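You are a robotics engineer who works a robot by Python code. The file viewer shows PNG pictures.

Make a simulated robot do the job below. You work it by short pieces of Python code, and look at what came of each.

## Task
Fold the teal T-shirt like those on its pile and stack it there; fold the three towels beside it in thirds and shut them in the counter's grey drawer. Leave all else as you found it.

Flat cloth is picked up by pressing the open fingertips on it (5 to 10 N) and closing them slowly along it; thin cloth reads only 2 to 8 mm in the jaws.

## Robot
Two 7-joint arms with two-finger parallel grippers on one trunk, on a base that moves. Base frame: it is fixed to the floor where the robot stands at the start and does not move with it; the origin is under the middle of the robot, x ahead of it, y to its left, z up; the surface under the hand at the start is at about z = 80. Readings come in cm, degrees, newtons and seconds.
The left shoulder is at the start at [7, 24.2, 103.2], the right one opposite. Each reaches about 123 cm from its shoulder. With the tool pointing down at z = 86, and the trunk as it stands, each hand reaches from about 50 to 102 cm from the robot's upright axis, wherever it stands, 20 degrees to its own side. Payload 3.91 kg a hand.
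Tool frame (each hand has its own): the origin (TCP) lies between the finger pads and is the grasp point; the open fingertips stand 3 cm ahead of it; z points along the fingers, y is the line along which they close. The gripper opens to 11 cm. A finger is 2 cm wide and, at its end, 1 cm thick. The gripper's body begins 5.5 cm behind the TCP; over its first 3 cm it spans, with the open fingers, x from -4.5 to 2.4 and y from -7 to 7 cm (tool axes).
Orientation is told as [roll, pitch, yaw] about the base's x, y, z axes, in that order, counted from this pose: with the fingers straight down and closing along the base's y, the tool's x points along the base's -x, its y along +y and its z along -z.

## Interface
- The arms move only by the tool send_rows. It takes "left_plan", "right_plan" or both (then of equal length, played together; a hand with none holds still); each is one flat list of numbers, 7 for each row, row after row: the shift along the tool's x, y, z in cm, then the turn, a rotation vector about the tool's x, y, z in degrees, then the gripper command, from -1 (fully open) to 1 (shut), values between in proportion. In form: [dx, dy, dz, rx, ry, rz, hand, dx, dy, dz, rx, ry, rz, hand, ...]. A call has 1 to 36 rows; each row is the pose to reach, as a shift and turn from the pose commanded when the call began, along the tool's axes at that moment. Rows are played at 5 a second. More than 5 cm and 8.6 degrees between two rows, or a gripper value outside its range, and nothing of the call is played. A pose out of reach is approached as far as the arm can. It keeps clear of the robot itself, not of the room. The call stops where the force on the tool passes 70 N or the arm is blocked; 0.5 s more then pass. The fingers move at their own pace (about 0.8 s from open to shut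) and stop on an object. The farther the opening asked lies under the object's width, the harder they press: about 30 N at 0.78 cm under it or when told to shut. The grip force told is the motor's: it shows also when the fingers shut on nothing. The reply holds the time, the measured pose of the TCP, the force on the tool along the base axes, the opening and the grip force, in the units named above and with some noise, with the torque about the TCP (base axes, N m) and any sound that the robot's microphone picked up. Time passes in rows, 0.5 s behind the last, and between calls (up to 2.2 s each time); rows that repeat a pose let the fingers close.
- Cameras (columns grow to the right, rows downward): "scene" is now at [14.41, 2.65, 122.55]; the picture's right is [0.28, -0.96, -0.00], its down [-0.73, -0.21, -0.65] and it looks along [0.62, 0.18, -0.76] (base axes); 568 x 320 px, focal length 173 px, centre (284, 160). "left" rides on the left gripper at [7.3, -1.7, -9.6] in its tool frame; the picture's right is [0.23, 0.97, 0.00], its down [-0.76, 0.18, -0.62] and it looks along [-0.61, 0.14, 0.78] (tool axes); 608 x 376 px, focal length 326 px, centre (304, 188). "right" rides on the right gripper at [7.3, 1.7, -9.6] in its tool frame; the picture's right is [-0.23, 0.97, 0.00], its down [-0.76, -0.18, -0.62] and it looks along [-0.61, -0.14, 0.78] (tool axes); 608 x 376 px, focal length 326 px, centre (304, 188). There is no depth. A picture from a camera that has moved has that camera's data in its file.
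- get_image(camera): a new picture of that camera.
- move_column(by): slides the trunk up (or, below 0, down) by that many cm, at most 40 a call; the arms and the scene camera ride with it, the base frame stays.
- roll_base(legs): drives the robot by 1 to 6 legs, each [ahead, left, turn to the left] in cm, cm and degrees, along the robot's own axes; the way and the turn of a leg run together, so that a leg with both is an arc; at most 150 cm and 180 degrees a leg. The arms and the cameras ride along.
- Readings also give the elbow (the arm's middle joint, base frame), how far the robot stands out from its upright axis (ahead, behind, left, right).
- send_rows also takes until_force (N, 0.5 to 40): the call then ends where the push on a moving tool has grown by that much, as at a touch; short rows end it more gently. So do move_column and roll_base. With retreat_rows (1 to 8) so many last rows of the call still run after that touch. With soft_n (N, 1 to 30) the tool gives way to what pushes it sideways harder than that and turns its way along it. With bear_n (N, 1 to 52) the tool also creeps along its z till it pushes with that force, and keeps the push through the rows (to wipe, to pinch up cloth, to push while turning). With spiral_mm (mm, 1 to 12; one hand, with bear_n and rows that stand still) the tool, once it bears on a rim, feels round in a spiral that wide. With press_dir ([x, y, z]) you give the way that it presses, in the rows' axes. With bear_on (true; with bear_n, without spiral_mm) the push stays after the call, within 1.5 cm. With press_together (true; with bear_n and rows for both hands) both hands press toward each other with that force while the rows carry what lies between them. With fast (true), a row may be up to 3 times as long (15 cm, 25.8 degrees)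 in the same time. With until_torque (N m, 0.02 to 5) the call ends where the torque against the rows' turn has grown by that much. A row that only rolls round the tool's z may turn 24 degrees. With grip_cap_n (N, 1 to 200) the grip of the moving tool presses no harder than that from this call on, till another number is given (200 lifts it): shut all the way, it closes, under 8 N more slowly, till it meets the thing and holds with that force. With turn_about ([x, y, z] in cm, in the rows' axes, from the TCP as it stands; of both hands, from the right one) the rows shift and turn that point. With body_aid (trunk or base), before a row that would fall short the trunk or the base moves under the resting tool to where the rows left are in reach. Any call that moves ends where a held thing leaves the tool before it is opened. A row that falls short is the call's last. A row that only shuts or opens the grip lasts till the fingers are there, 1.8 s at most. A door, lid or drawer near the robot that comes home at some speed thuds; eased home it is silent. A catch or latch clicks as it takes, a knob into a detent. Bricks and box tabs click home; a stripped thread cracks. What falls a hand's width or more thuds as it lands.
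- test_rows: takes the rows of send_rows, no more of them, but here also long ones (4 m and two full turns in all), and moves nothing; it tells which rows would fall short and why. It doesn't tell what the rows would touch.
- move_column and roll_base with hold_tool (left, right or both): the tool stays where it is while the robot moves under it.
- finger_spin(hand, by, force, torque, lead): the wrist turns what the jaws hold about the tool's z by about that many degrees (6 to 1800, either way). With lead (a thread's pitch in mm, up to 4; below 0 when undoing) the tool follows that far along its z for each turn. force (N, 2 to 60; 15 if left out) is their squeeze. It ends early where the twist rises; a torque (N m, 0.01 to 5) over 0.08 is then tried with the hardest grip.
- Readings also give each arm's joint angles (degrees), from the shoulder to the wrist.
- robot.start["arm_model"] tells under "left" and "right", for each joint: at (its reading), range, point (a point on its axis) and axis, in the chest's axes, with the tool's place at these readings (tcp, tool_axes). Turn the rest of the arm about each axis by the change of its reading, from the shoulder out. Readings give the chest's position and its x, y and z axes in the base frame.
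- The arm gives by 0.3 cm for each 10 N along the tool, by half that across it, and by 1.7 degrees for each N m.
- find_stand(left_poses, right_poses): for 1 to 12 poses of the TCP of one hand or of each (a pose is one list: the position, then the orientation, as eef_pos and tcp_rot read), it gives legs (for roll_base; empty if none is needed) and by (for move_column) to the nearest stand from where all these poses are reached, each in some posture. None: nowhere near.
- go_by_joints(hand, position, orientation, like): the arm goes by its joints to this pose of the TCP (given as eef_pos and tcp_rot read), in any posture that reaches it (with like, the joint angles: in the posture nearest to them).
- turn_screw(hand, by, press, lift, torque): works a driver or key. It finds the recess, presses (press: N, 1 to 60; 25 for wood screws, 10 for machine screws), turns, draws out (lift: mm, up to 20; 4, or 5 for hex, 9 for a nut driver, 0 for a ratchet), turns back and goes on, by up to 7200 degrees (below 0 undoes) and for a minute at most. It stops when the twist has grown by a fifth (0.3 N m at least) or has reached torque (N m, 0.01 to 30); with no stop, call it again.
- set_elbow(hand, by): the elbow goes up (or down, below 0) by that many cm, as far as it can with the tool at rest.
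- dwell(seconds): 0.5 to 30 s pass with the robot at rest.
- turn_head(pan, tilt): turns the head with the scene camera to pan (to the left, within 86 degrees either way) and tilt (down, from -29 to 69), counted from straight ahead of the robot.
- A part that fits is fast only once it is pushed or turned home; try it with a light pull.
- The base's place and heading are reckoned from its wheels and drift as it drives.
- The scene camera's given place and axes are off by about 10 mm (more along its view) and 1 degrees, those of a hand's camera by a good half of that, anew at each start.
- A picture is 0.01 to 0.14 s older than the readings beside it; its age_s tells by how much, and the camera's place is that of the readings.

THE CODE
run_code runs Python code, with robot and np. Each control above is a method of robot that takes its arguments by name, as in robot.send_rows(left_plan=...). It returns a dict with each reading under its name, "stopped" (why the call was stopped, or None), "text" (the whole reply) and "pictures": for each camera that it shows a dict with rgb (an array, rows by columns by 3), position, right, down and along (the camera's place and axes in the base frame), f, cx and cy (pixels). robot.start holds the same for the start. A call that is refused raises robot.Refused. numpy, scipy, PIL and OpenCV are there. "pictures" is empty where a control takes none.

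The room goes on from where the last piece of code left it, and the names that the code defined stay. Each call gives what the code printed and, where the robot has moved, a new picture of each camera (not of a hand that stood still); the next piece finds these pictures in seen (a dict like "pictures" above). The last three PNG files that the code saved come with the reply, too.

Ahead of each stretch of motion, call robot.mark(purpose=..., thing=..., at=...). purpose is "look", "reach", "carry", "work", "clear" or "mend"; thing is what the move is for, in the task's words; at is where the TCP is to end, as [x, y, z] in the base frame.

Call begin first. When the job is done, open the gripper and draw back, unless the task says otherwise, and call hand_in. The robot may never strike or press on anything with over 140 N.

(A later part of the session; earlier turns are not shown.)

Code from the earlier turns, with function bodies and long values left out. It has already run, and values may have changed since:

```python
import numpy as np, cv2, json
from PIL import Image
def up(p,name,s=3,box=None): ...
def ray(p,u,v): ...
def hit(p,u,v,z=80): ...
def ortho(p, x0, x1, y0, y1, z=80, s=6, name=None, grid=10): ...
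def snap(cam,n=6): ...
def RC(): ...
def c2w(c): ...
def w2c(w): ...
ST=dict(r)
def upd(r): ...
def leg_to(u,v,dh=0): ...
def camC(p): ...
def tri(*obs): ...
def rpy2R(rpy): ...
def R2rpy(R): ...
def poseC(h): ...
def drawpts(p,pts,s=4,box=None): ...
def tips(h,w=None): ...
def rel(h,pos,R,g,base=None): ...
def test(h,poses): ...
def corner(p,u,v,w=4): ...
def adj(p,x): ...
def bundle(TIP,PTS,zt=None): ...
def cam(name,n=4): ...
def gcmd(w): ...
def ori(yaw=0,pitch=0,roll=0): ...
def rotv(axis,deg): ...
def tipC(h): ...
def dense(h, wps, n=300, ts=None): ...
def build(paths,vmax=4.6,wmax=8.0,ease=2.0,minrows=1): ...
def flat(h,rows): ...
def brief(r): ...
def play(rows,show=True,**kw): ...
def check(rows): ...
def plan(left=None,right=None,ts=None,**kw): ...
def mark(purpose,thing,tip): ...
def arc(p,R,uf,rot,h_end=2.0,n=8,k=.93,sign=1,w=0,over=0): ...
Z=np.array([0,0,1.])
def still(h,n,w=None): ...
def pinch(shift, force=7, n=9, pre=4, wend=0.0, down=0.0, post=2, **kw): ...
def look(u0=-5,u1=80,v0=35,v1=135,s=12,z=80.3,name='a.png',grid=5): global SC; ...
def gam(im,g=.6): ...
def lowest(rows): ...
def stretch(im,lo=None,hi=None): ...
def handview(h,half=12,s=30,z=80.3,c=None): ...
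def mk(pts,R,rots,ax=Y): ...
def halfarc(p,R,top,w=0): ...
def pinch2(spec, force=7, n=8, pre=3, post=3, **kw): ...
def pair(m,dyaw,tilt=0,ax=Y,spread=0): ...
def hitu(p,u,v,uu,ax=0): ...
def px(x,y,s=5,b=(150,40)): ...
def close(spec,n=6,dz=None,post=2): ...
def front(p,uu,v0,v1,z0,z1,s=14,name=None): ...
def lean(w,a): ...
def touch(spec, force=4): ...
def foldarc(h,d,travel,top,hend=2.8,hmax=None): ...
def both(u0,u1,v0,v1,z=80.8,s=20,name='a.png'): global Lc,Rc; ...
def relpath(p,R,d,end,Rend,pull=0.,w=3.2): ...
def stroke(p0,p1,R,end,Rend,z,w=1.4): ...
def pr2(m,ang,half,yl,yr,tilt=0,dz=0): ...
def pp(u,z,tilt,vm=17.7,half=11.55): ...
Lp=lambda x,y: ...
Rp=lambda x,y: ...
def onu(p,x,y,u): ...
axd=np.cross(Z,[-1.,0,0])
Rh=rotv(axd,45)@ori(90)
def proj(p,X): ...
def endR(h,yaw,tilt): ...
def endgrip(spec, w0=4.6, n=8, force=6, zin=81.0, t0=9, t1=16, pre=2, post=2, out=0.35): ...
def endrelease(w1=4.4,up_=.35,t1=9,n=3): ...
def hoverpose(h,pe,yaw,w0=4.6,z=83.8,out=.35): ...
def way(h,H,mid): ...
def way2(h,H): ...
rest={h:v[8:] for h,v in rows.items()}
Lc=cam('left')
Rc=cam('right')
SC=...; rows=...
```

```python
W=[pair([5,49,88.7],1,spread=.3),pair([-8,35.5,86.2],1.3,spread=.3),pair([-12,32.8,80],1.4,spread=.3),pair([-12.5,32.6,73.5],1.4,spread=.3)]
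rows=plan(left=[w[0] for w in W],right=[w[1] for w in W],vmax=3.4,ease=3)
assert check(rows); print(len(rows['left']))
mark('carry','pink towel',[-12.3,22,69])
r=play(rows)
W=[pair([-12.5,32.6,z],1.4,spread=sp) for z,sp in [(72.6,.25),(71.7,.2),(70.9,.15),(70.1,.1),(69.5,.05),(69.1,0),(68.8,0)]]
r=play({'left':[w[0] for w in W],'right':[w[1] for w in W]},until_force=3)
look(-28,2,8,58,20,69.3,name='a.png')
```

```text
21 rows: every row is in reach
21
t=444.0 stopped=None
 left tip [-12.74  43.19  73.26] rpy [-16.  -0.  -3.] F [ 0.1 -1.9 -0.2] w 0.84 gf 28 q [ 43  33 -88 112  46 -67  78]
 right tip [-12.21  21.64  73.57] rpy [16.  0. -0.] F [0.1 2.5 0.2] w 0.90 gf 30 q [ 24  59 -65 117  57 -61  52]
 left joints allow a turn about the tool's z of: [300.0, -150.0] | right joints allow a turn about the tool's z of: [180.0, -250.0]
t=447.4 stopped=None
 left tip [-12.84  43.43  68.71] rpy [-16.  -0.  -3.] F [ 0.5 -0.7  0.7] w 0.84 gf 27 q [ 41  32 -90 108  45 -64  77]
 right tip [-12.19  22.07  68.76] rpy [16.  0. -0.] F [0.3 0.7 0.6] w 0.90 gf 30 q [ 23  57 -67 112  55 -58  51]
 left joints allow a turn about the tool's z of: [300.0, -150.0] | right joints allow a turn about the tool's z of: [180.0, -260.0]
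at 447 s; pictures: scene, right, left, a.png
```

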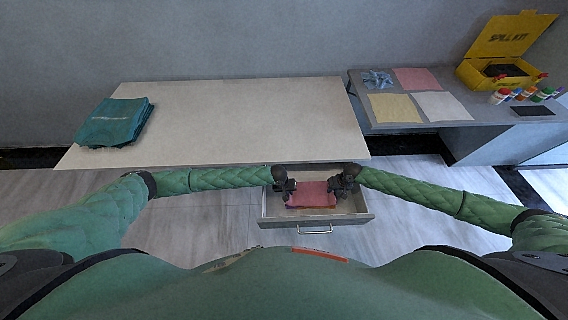

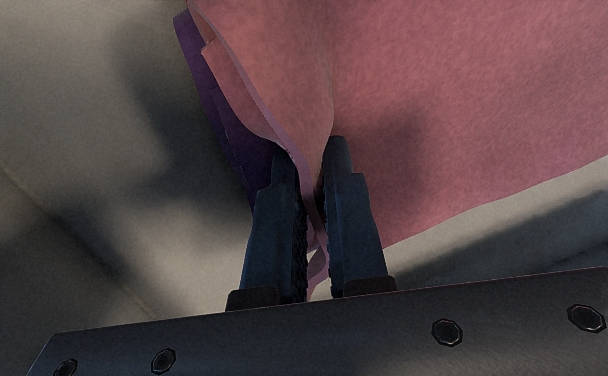

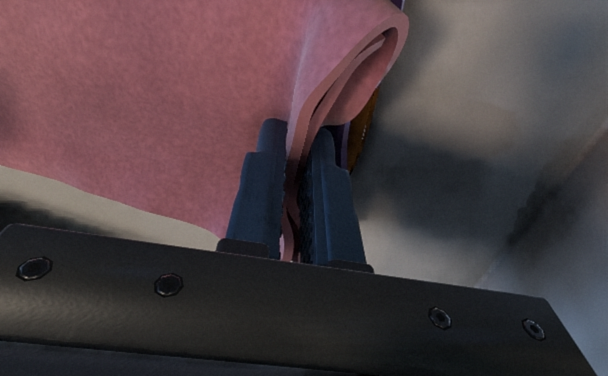

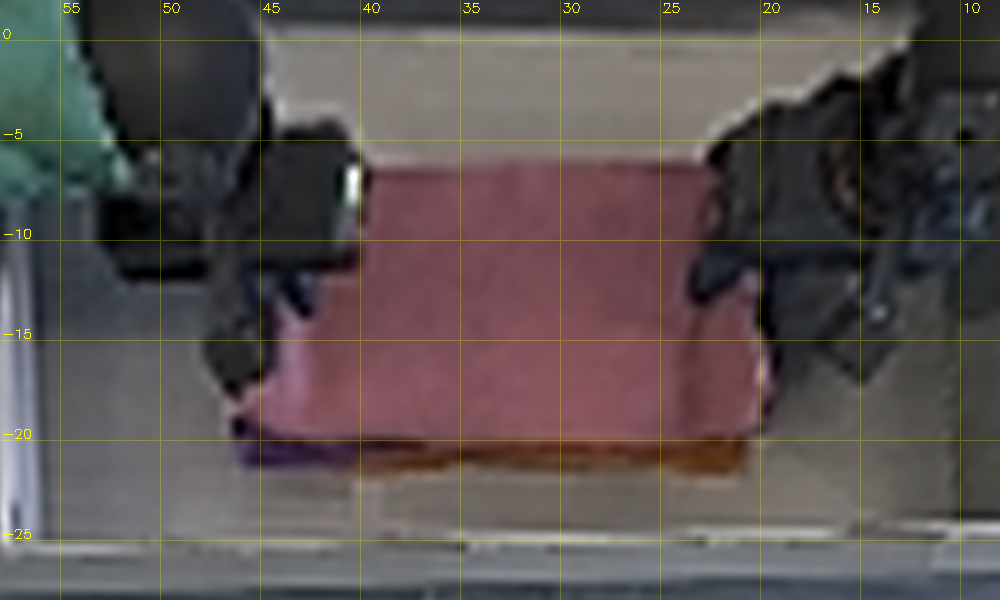

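```python
rel_=endrelease(up_=.6,w1=4.6)
rows={}
for h in rel_:
    a=rel_[h][-1]; sg=1 if h=='left' else -1
    rows[h]=rel_[h]+[a]+[(a[0]+np.array([du,sg*dv,dz]),a[1],4.6) for du,dv,dz in [(0,0,1.2),(0,.1,3.6),(-.2,.4,6.8),(-.6,.9,9.6),(-1,1.3,11.2)]]
assert check(rows)
mark('clear','pink towel',rows['right'][-1][0])
r=play(rows)
look(-28,2,8,58,20,69.6,name='b.png')
```

```text
9 rows: every row is in reach
t=449.7 stopped=None
 left tip [-13.8   46.62  80.32] rpy [-9. -0. -3.] F [0.2 0.7 0.2] w 4.64 gf 0 q [ 47  35 -89 120  49 -78  83]
 right tip [-13.21  18.93  80.41] rpy [ 9. -0. -0.] F [-0.1 -0.   0.6] w 4.62 gf 0 q [ 27  64 -64 124  55 -70  58]
 left joints allow a turn about the tool's z of: [290.0, -150.0] | right joints allow a turn about the tool's z of: [170.0, -240.0]
at 450 s; pictures: scene, right, left, b.png
```

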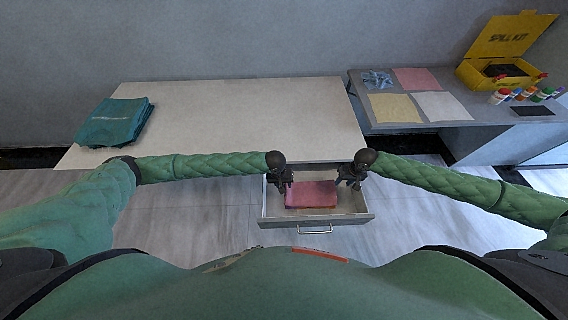

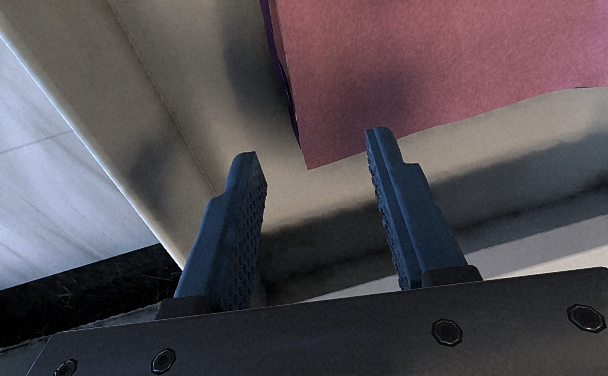

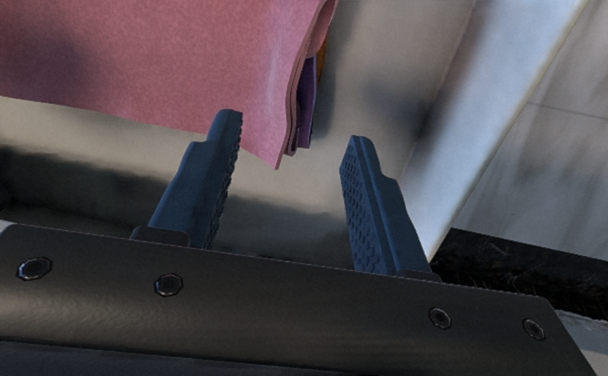

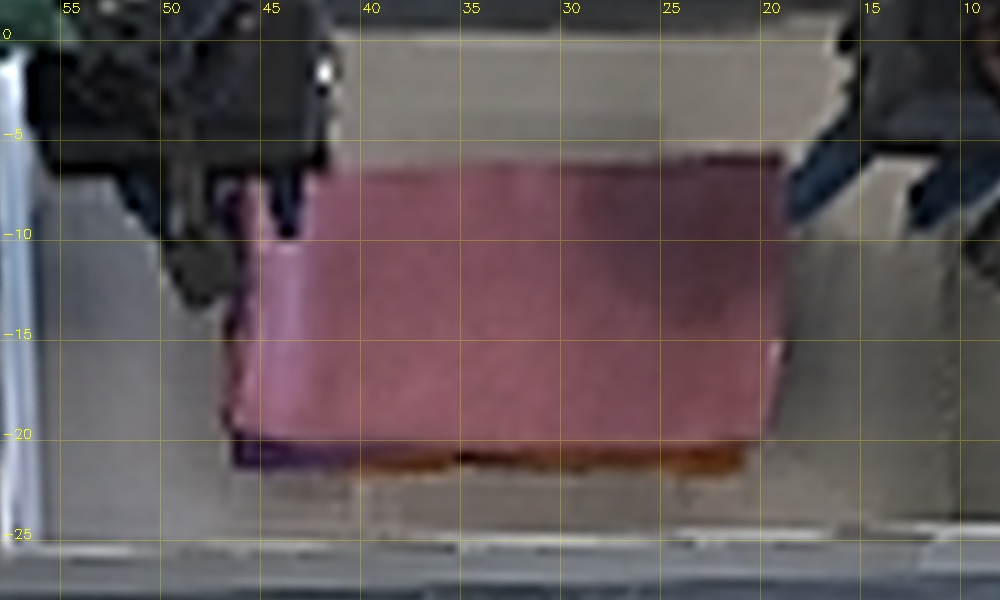

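```python
Lc=cam('left'); Rc=cam('right')
Image.fromarray(gam(cv2.resize(Lc['rgb'][0:200,180:400],None,fx=5,fy=5,interpolation=cv2.INTER_CUBIC),.7)).save('a.png')
up(SC,'b.png',14,(272,165,348,220))
for z in (69,70,71,72,73,74): print(z,hit(Lc,276,168,z).round(1),hit(Lc,291,90,z).round(1),hit(Lc,325,0,z).round(1),'| R corner',hit(Rc,307,169,z).round(1))
```

```text
69 [-4.1 44.7 69. ] [-11.5  44.9  69. ] [-17.8  46.1  69. ] | R corner [-5.  18.6 69. ]
70 [-4.9 44.8 70. ] [-11.9  45.   70. ] [-18.   46.1  70. ] | R corner [-5.7 18.6 70. ]
71 [-5.6 45.  71. ] [-12.3  45.1  71. ] [-18.1  46.2  71. ] | R corner [-6.4 18.6 71. ]
72 [-6.3 45.1 72. ] [-12.7  45.2  72. ] [-18.3  46.2  72. ] | R corner [-7.1 18.6 72. ]
73 [-7.  45.2 73. ] [-13.1  45.3  73. ] [-18.4  46.3  73. ] | R corner [-7.8 18.6 73. ]
74 [-7.7 45.3 74. ] [-13.5  45.4  74. ] [-18.5  46.3  74. ] | R corner [-8.5 18.6 74. ]
at 450 s; pictures: a.png, b.png
```

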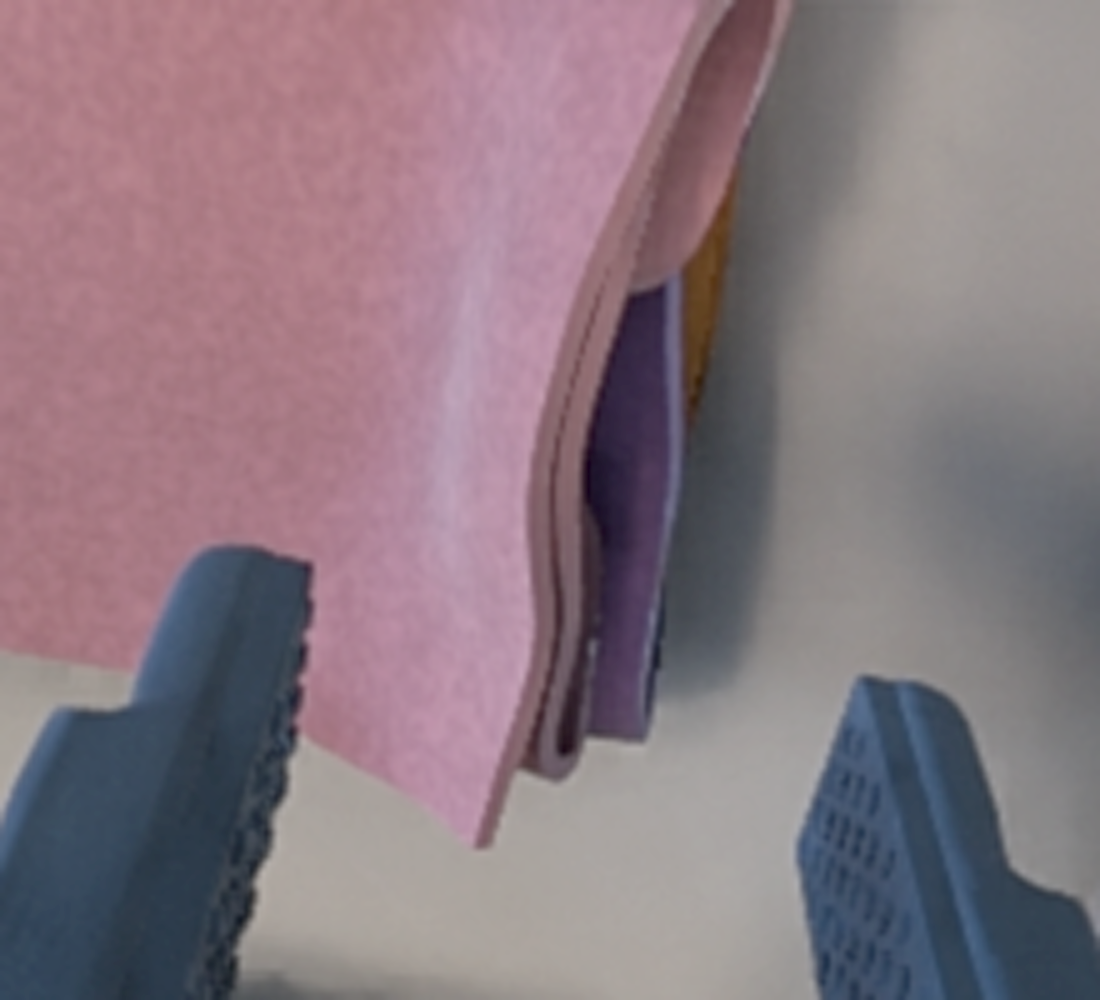

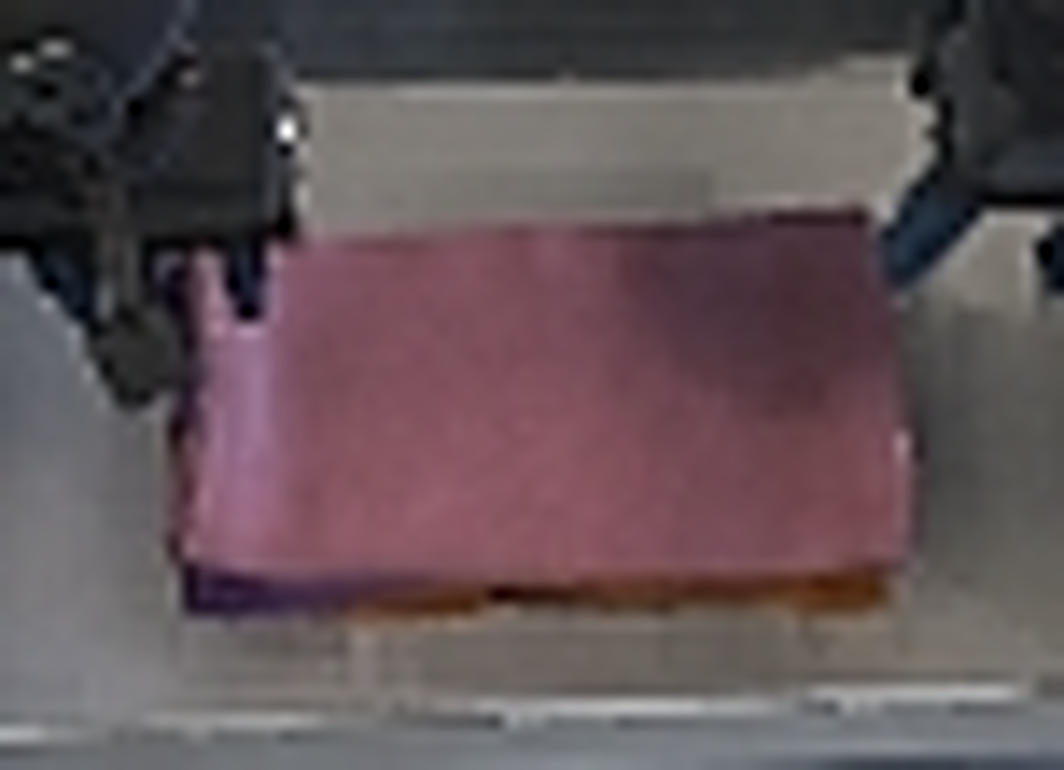

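```python
Lc1=Lc
Rm=endR('left',-3,16)
rows=plan(left=[(np.array([-12.3,45.0,75.3]),Rm,3.4)],vmax=2.2,ease=2)
assert check(rows)
mark('mend','pink towel',[-12.3,45,75.3])
r=play(rows)
Lc=cam('left')
Image.fromarray(gam(cv2.resize(Lc['rgb'][0:230,170:420],None,fx=4.5,fy=4.5,interpolation=cv2.INTER_CUBIC),.7)).save('a.png')
print(Lc1['position'],Lc['position'])
```

```text
5 rows: every row is in reach
t=451.0 stopped=None
 left tip [-12.26  45.03  75.22] rpy [-16.   0.  -3.] F [ 0.4  0.5 -0.3] w 3.54 gf 0 q [ 44  35 -88 114  48 -68  78]
 right tip [-13.18  18.93  80.37] rpy [ 9.  0. -0.] F [-0.2 -0.1  0.3] w 4.62 gf 0 q [ 27  64 -64 124  55 -70  58]
 left joints allow a turn about the tool's z of: [300.0, -150.0]
[-21.15561457  47.39895586  92.77137768] [-19.48241802  47.36259405  87.57217339]
at 451 s; pictures: scene, left, a.png
```

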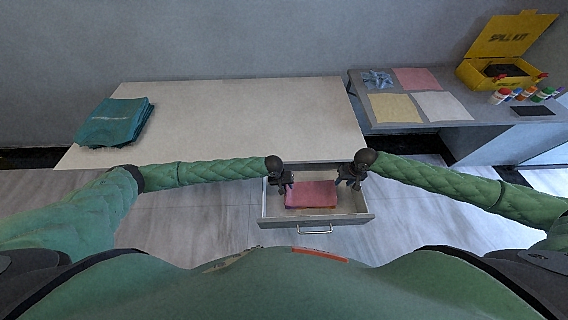

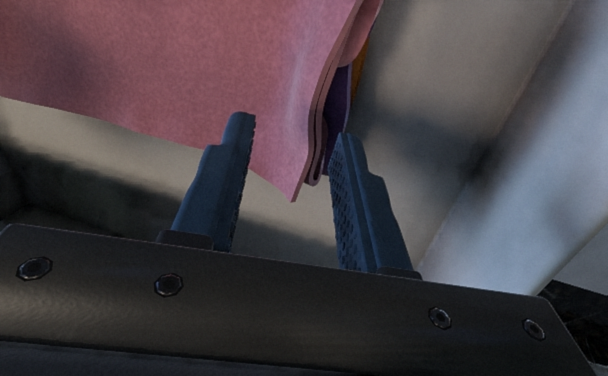

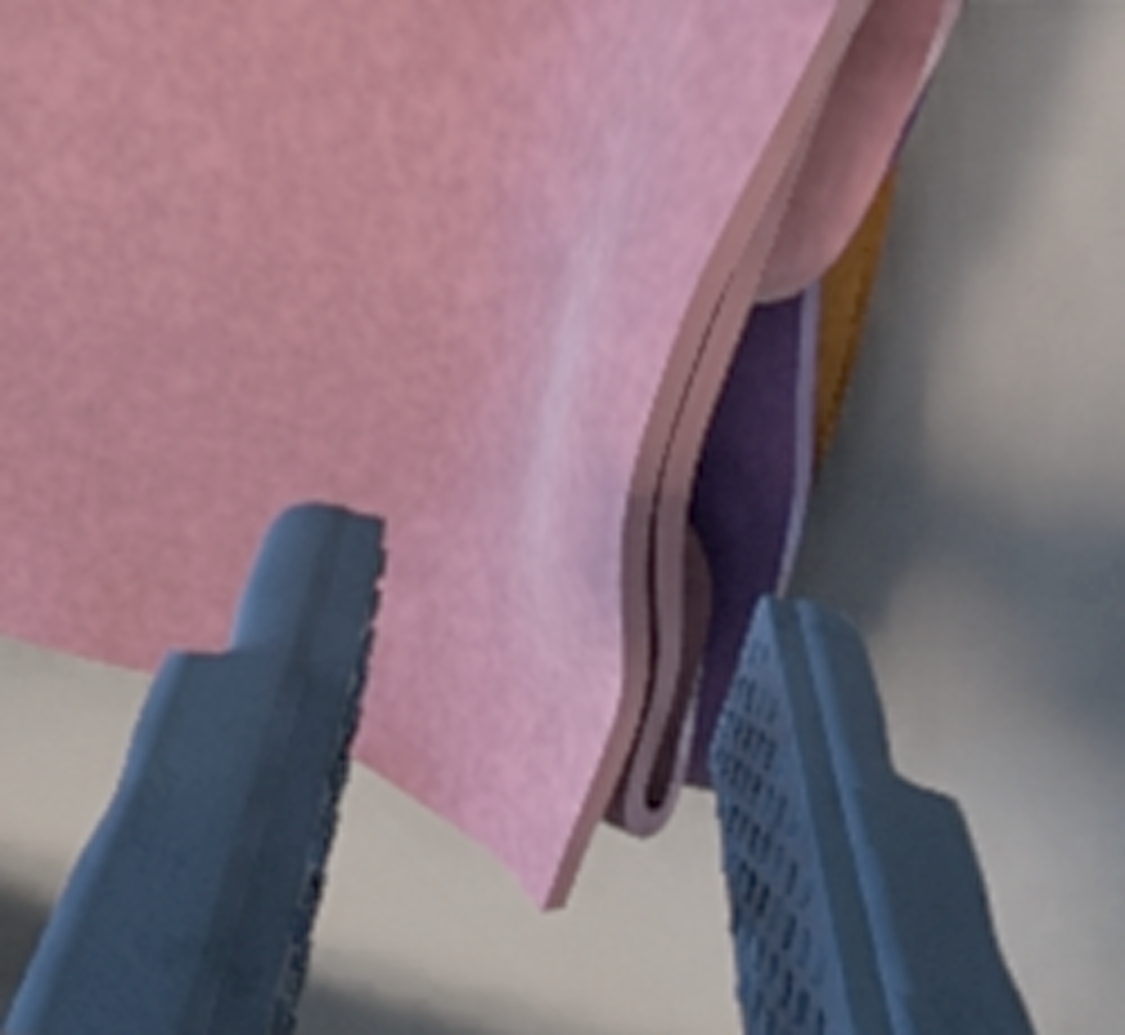

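```python
A_=lambda x,y:(Lc1,180+x/5,y/5); B_=lambda x,y:(Lc,170+x/4.5,y/4.5)
print('top corner',tri(A_(476,847),B_(542,909)))
print('far fold',tri(A_(562,778),B_(646,835)))
print('purple corner..',tri(A_(676,270),B_(810,290)))
print('edge mid',tri(A_(530,490),B_(625,520)))
print('bottom layer emerges',tri(A_(628,292),B_(755,302)), tri(A_(582,505),B_(688,520)))
```

```text
top corner (array([-6.25, 44.98, 72.12]), [0.06, 0.06])
far fold (array([-6.72, 45.98, 70.37]), [0.06, 0.06])
purple corner.. (array([-15.15,  46.25,  71.63]), [0.06, 0.06])
edge mid (array([-12.27,  44.96,  72.29]), [0.05, 0.05])
bottom layer emerges (array([-15.16,  45.82,  72.78]), [0.0, 0.0]) (array([-11.39,  45.45,  70.1 ]), [0.15, 0.15])
at 451 s; pictures: none, as the robot has not moved
```

```python
c0=np.array([-12.4,44.8,71.4]); c1=np.array([-12.4,44.2,71.4])
rs=[(np.array([-12.35,45.0,73.4]),Rm,3.4),(c0+.4*Z,Rm,3.2),(c0,Rm,2.6),((c0+c1)/2,Rm,1.7),(c1,Rm,.8),(c1,Rm,0),(c1,Rm,0)]
mark('mend','pink towel',c1)
r=play({'left':rs})
if ST['left_gripper_width']>.15:
    R2=endR('left',-3,24)
    rows=plan(left=[(c1+[0,.2,3.2],R2,0)],vmax=1.4,ease=2)
    r=play(rows)
Lc=cam('left')
Image.fromarray(gam(cv2.resize(Lc['rgb'][0:260,170:440],None,fx=4,fy=4,interpolation=cv2.INTER_CUBIC),.7)).save('a.png')
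look(-28,2,8,58,20,69.6,name='b.png')
```

```text
t=453.0 stopped=None
 left tip [-12.39  44.14  71.46] rpy [-16.  -0.  -3.] F [ 0.2  0.4 -0.5] w 0.32 gf 30 q [ 42  34 -89 110  47 -65  76]
 right tip [-13.19  18.93  80.37] rpy [ 9.  0. -0.] F [-0.  -0.2  0.5] w 4.62 gf 0 q [ 27  64 -64 124  55 -70  58]
 left joints allow a turn about the tool's z of: [300.0, -150.0]
t=454.4 stopped=None
 left tip [-12.4   44.38  74.55] rpy [-24.  -0.  -3.] F [ 0.3  0.3 -0.8] w 0.28 gf 29 q [ 42  37 -87 114  50 -58  74]
 right tip [-13.19  18.94  80.37] rpy [ 9.  0. -0.] F [-0.   0.1  0.5] w 4.62 gf 0 q [ 27  64 -64 124  55 -70  58]
 left joints allow a turn about the tool's z of: [310.0, -150.0]
at 454 s; pictures: scene, left, a.png, b.png
```

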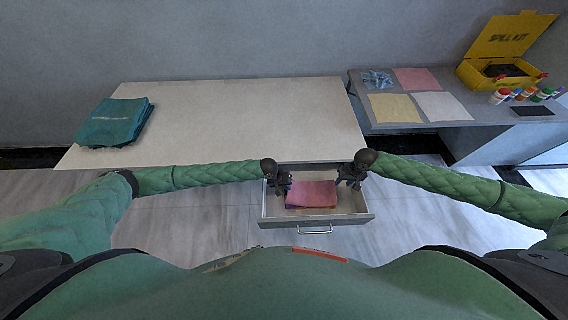

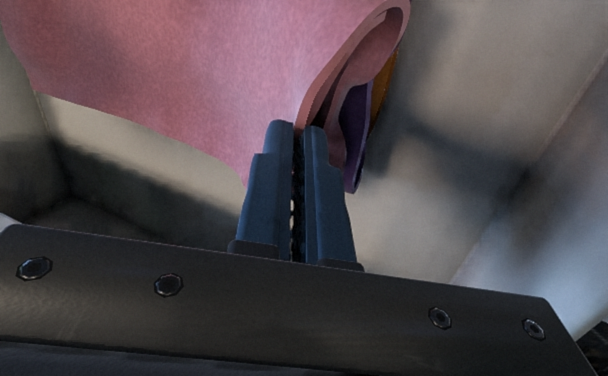

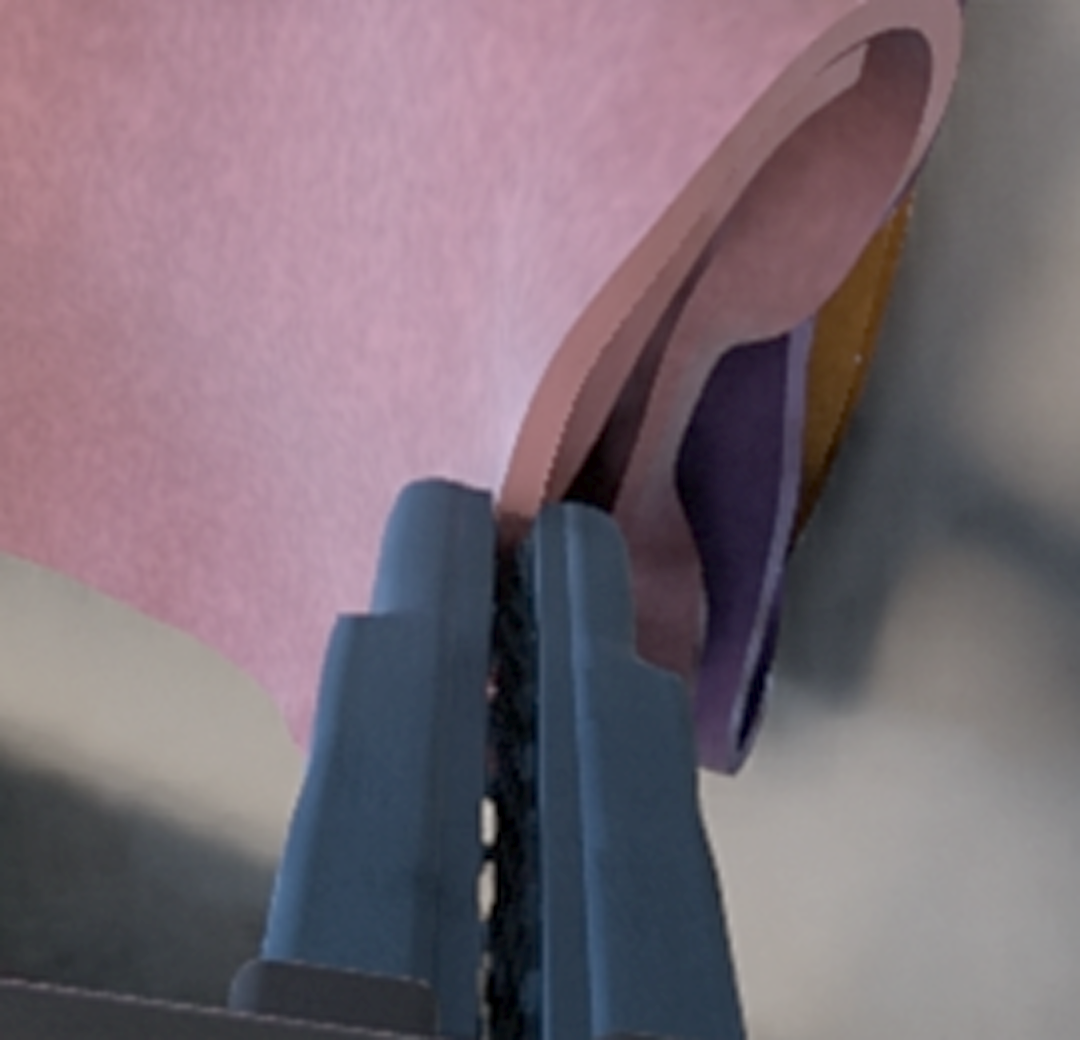

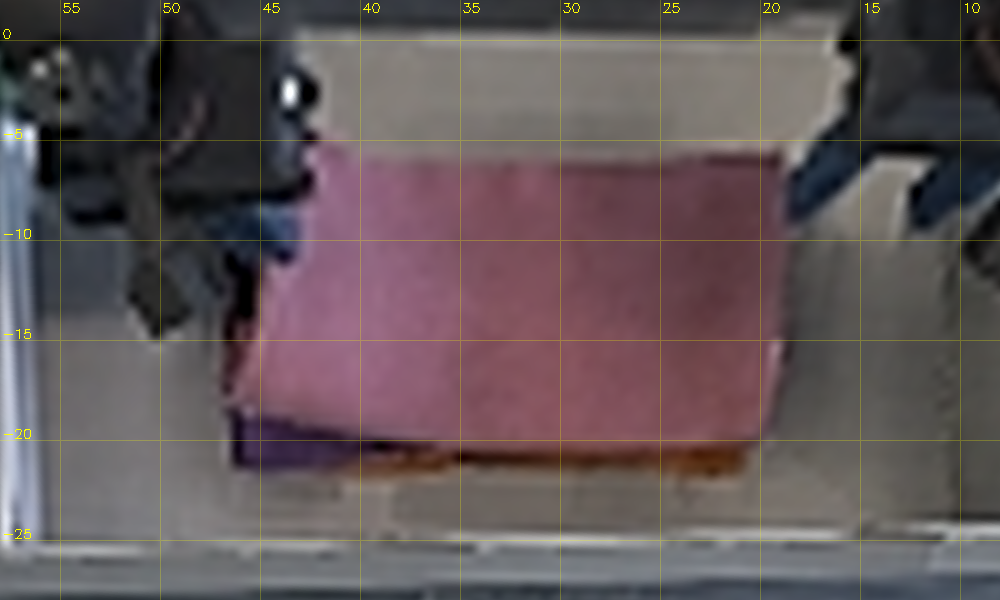

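```python
q,_=tipC('left')
r=play(plan(left=[(q+[0,0,2.2],R2,0)],vmax=1.2,ease=2))
Lc=cam('left')
Image.fromarray(gam(cv2.resize(Lc['rgb'][0:260,170:440],None,fx=4,fy=4,interpolation=cv2.INTER_CUBIC),.7)).save('a.png')
look(-28,2,8,58,20,69.6,name='b.png')
```

```text
t=455.5 stopped=None
 left tip [-12.45  44.47  76.76] rpy [-24.   0.  -3.] F [ 0.4  0.  -0.6] w 0.28 gf 31 q [ 43  38 -86 116  51 -60  74]
 right tip [-13.19  18.93  80.37] rpy [ 9.  0. -0.] F [-0.1 -0.   0.3] w 4.62 gf 0 q [ 27  64 -64 124  55 -70  58]
 left joints allow a turn about the tool's z of: [310.0, -150.0]
at 456 s; pictures: scene, left, a.png, b.png
```

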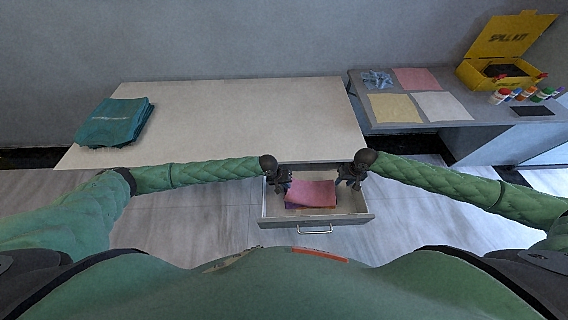

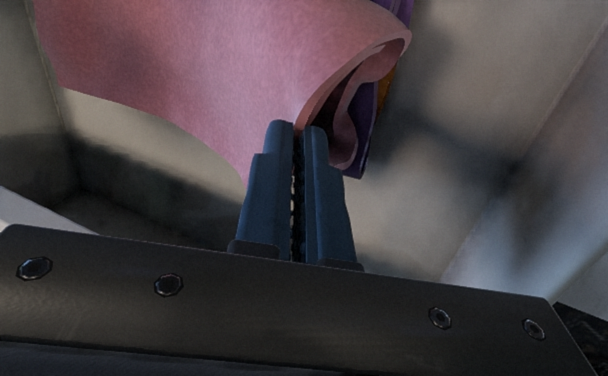

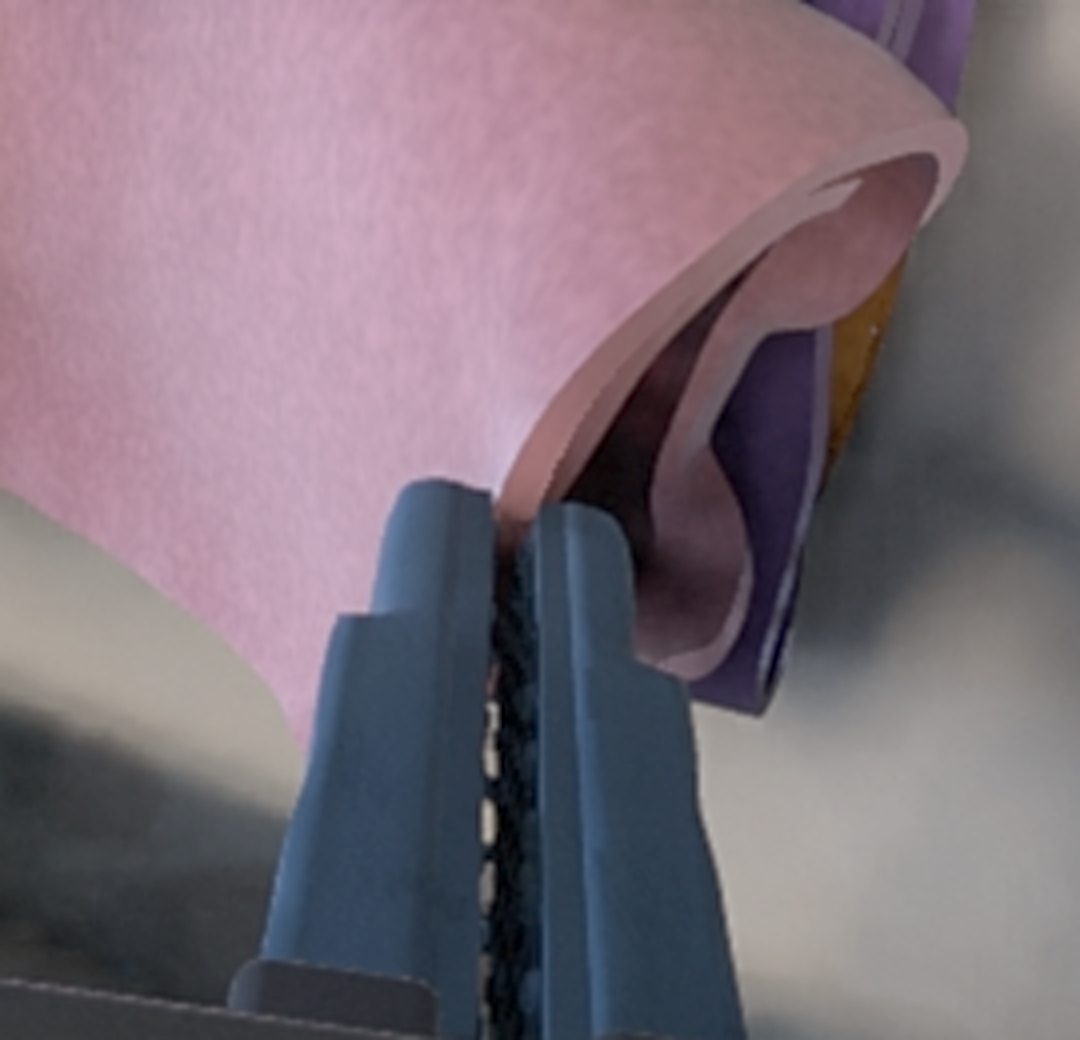

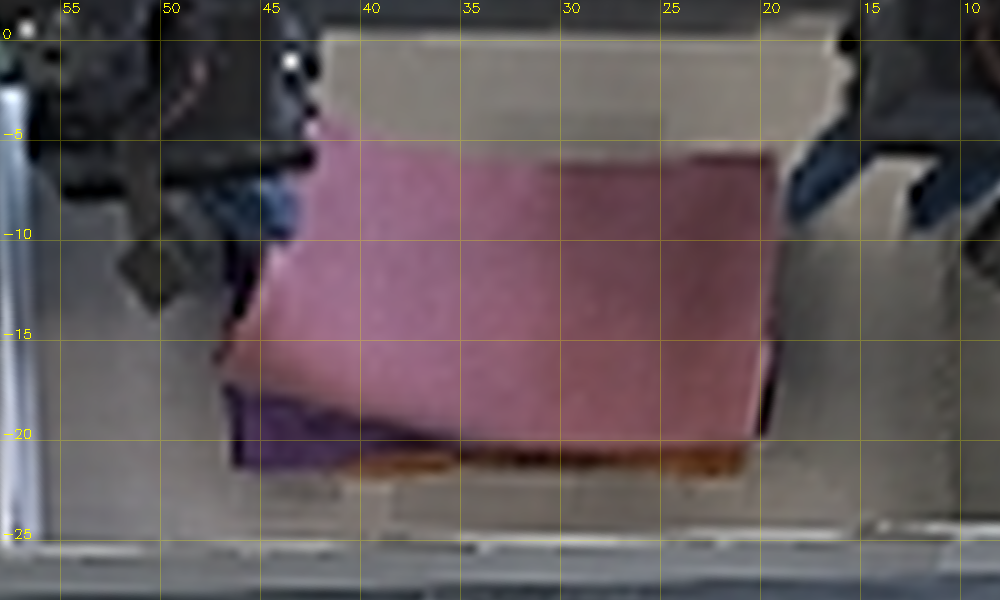

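```python
rows=plan(left=[(np.array([-12.5,44.6,74.4]),R2,0),(np.array([-12.7,44.1,72.3]),endR('left',-3,22),0),(np.array([-12.8,44.0,70.9]),endR('left',-3,20),0)],vmax=1.3,ease=2)
R3=endR('left',-3,14)
rows['left']+=[(np.array([-12.8,44.7,70.9]),endR('left',-3,18),1.6),(np.array([-12.8,45.6,70.9]),R3,3.4),(np.array([-12.8,46.0,71.0]),R3,4.2),(np.array([-12.8,46.1,72.2]),R3,4.2),(np.array([-12.9,46.3,74.6]),R3,4.4),(np.array([-13,46.6,77.5]),R3,4.4),(np.array([-13.2,47,79.5]),R3,4.4)]
assert check(rows)
mark('mend','pink towel',[-13.2,47,79.5])
r=play(rows)
Lc=cam('left')
Image.fromarray(gam(cv2.resize(Lc['rgb'][0:220,150:420],None,fx=4,fy=4,interpolation=cv2.INTER_CUBIC),.7)).save('a.png')
look(-28,2,8,58,20,69.6,name='b.png')
```

```text
14 rows: every row is in reach
t=458.9 stopped=None
 left tip [-13.21  47.01  79.56] rpy [-14.  -0.  -3.] F [ 0.3 -0.  -0.3] w 4.50 gf 0 q [ 46  38 -87 120  49 -72  80]
 right tip [-13.2   18.94  80.39] rpy [ 9.  0. -0.] F [0.3 0.2 0.6] w 4.62 gf 0 q [ 27  64 -64 124  55 -70  58]
 left joints allow a turn about the tool's z of: [290.0, -150.0]
at 459 s; pictures: scene, left, a.png, b.png
```

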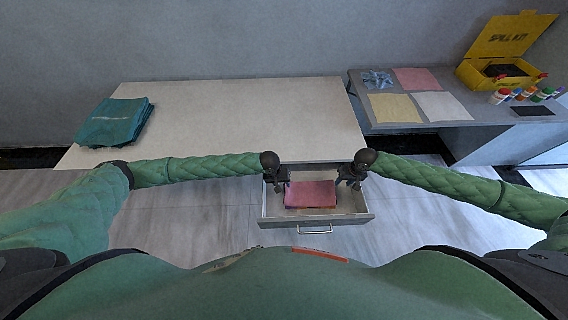

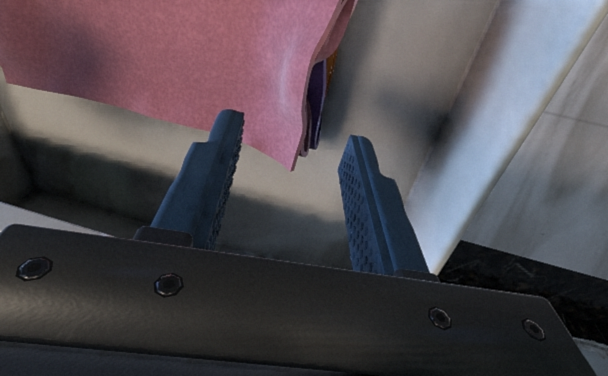

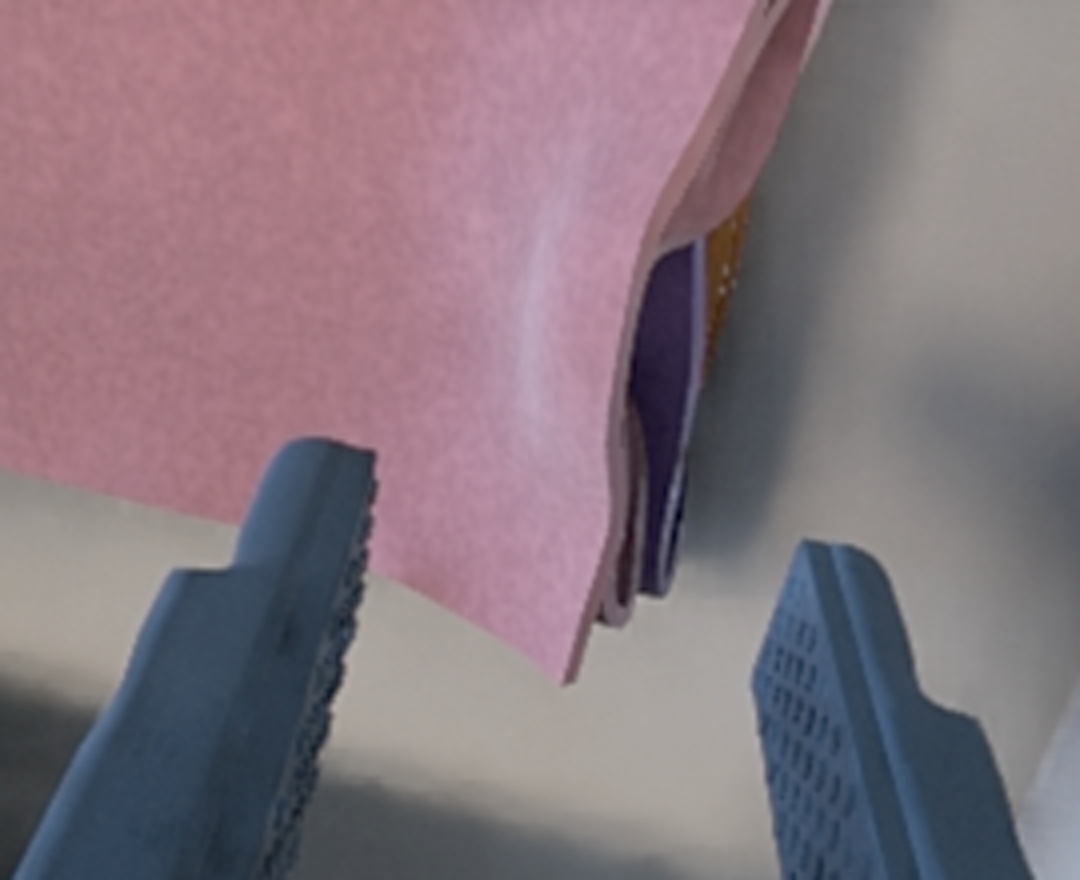

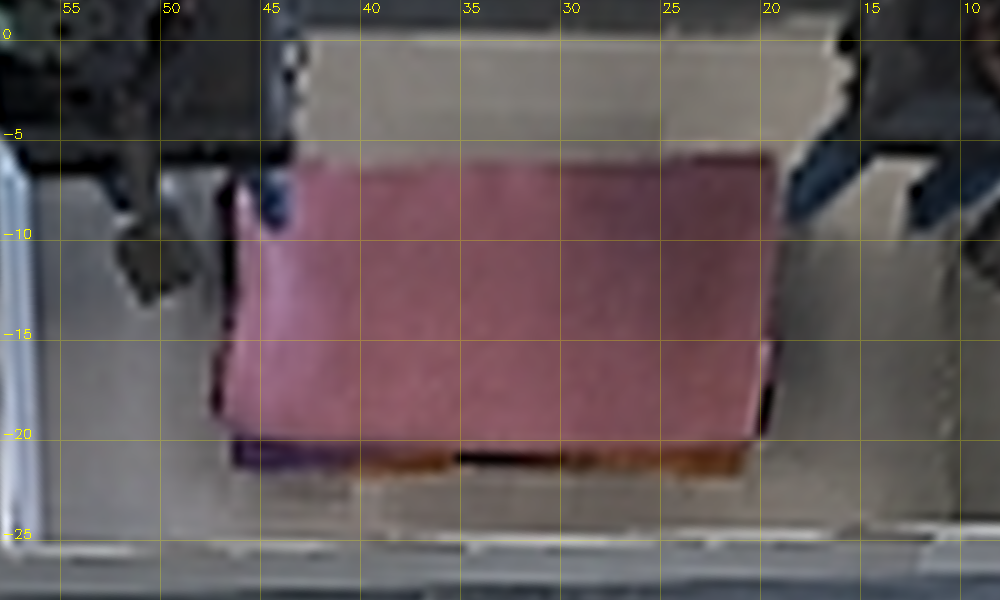

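```python
Rh2=rotv(Z,1.3)@Rh; zd2=Rh2[:,2]; th2=np.array([-31.4,31.85,67.8])
Rr=[(np.array([-22,25,81.]),rotv(axd,10)@endR('right',42,4),4.0),(np.array([-31.5,30,80.]),rotv(axd,27)@ori(78),3.6),(np.array([-34.6,31.6,75.]),rotv(axd,40)@ori(89),3.4),(th2-4.4*zd2,Rh2,3.4),(th2-2.2*zd2,Rh2,3.4)]
L=[(np.array([-13,51,85.]),endR('left',-8,10),4.6),(np.array([-12,58,88.]),endR('left',-14,6),5),(np.array([-11,64,89.]),endR('left',-18,3),5.4),(np.array([-10.3,67,89.]),endR('left',-20,1),5.8),(np.array([-10,68,89.]),endR('left',-20,0),6)]
rows=plan(left=L,right=Rr,ts=[4,7.5,9.5,11,12],ease=3,vmax=4.2)
print(len(rows['left']),[tuple(a[0].round(1).tolist()) for a in rows['right']]); assert check(rows)
mark('reach','grey drawer',th2)
r=play(rows)
Rc=cam('right'); print([proj(Rc,[-32.45,v,68.88])[0].round(0) for v in (28,32,36,39)])
look(-28,2,8,58,20,69.6,name='b.png')
```

```text
18 [(-13.6, 19.3, 80.5), (-14.4, 19.9, 80.6), (-15.6, 20.8, 80.7), (-17.1, 21.8, 80.9), (-18.5, 22.8, 80.9), (-20.1, 23.8, 81.0), (-21.7, 24.8, 81.0), (-23.3, 25.8, 81.0), (-25.1, 26.7, 80.9), (-27.0, 27.7, 80.7), (-28.8, 28.6, 80.5), (-30.4, 29.4, 80.3), (-31.8, 30.2, 79.9), (-33.6, 31.0, 77.9), (-34.6, 31.6, 75.3), (-34.6, 31.7, 72.2), (-34.0, 31.8, 70.1), (-33.0, 31.8, 69.4)]
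18 rows: every row is in reach
t=463.6 stopped=None
 left tip [-9.9  67.94 88.91] rpy [ -0.   0. -20.] F [-0.2  0.   0. ] w 6.00 gf 0 q [ 57  56 -88 128  60 -81  54]
 right tip [-33.    31.75  69.26] rpy [-45.   0.  91.] F [0.4 0.2 0.6] w 3.32 gf 0 q [  19   49 -104  125  -37  -83   15]
 left joints allow a turn about the tool's z of: [240.0, -140.0] | right joints allow a turn about the tool's z of: [240.0, -210.0]
[array([295.,  67.]), array([314., 154.]), array([328., 216.]), array([336., 252.])]
at 464 s; pictures: scene, right, left, b.png
```

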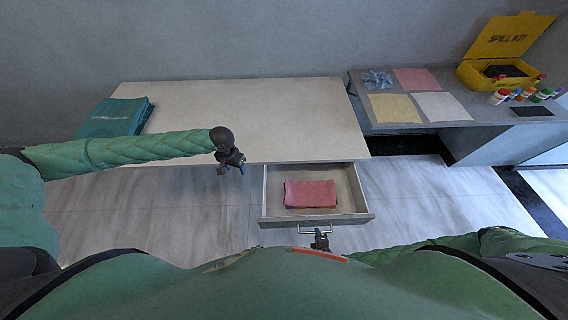

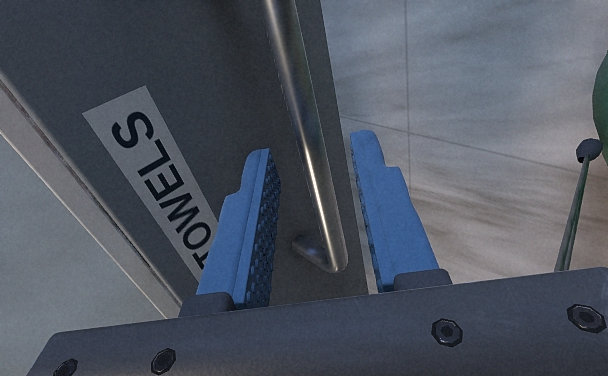

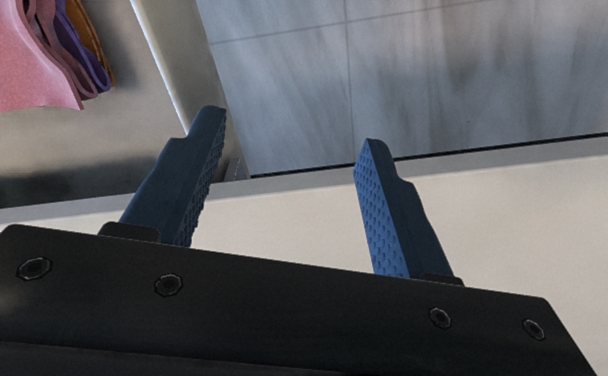

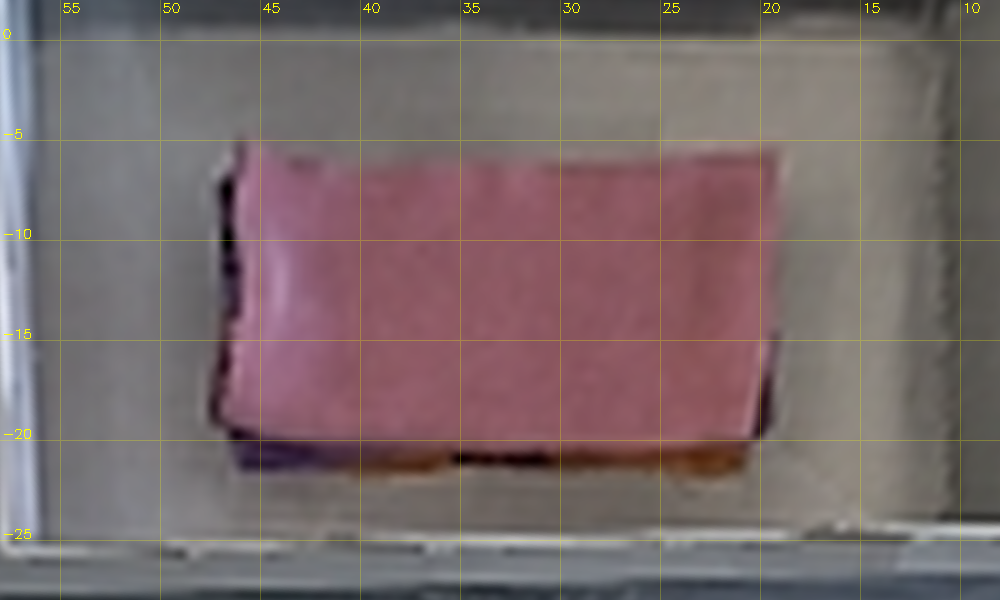

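```python
Lc3=cam('left')
Image.fromarray(gam(cv2.resize(Lc3['rgb'][0:150,0:180],None,fx=6,fy=6,interpolation=cv2.INTER_CUBIC),.7)).save('a.png')
print('pink top corner',tri((Lc3,82,108),(Lc,150+566/4,684/4)))
def onv(p,x,y,v):
    d=ray(p,x,y); return (p['position']+d*(v-p['position'][1])/d[1]).round(1)
print([onv(Lc3,x,y,45.8) for x,y in [(82,108),(60,72),(42,50),(30,25),(22,0)]])
```

```text
pink top corner (array([-5.82, 45.95, 71.26]), [0.03, 0.03])
[array([-5.8, 45.8, 71. ]), array([-9.4, 45.8, 71.2]), array([-11.5,  45.8,  71.7]), array([-13.4,  45.8,  71.4]), array([-15.2,  45.8,  70.7])]
at 464 s; pictures: a.png
```

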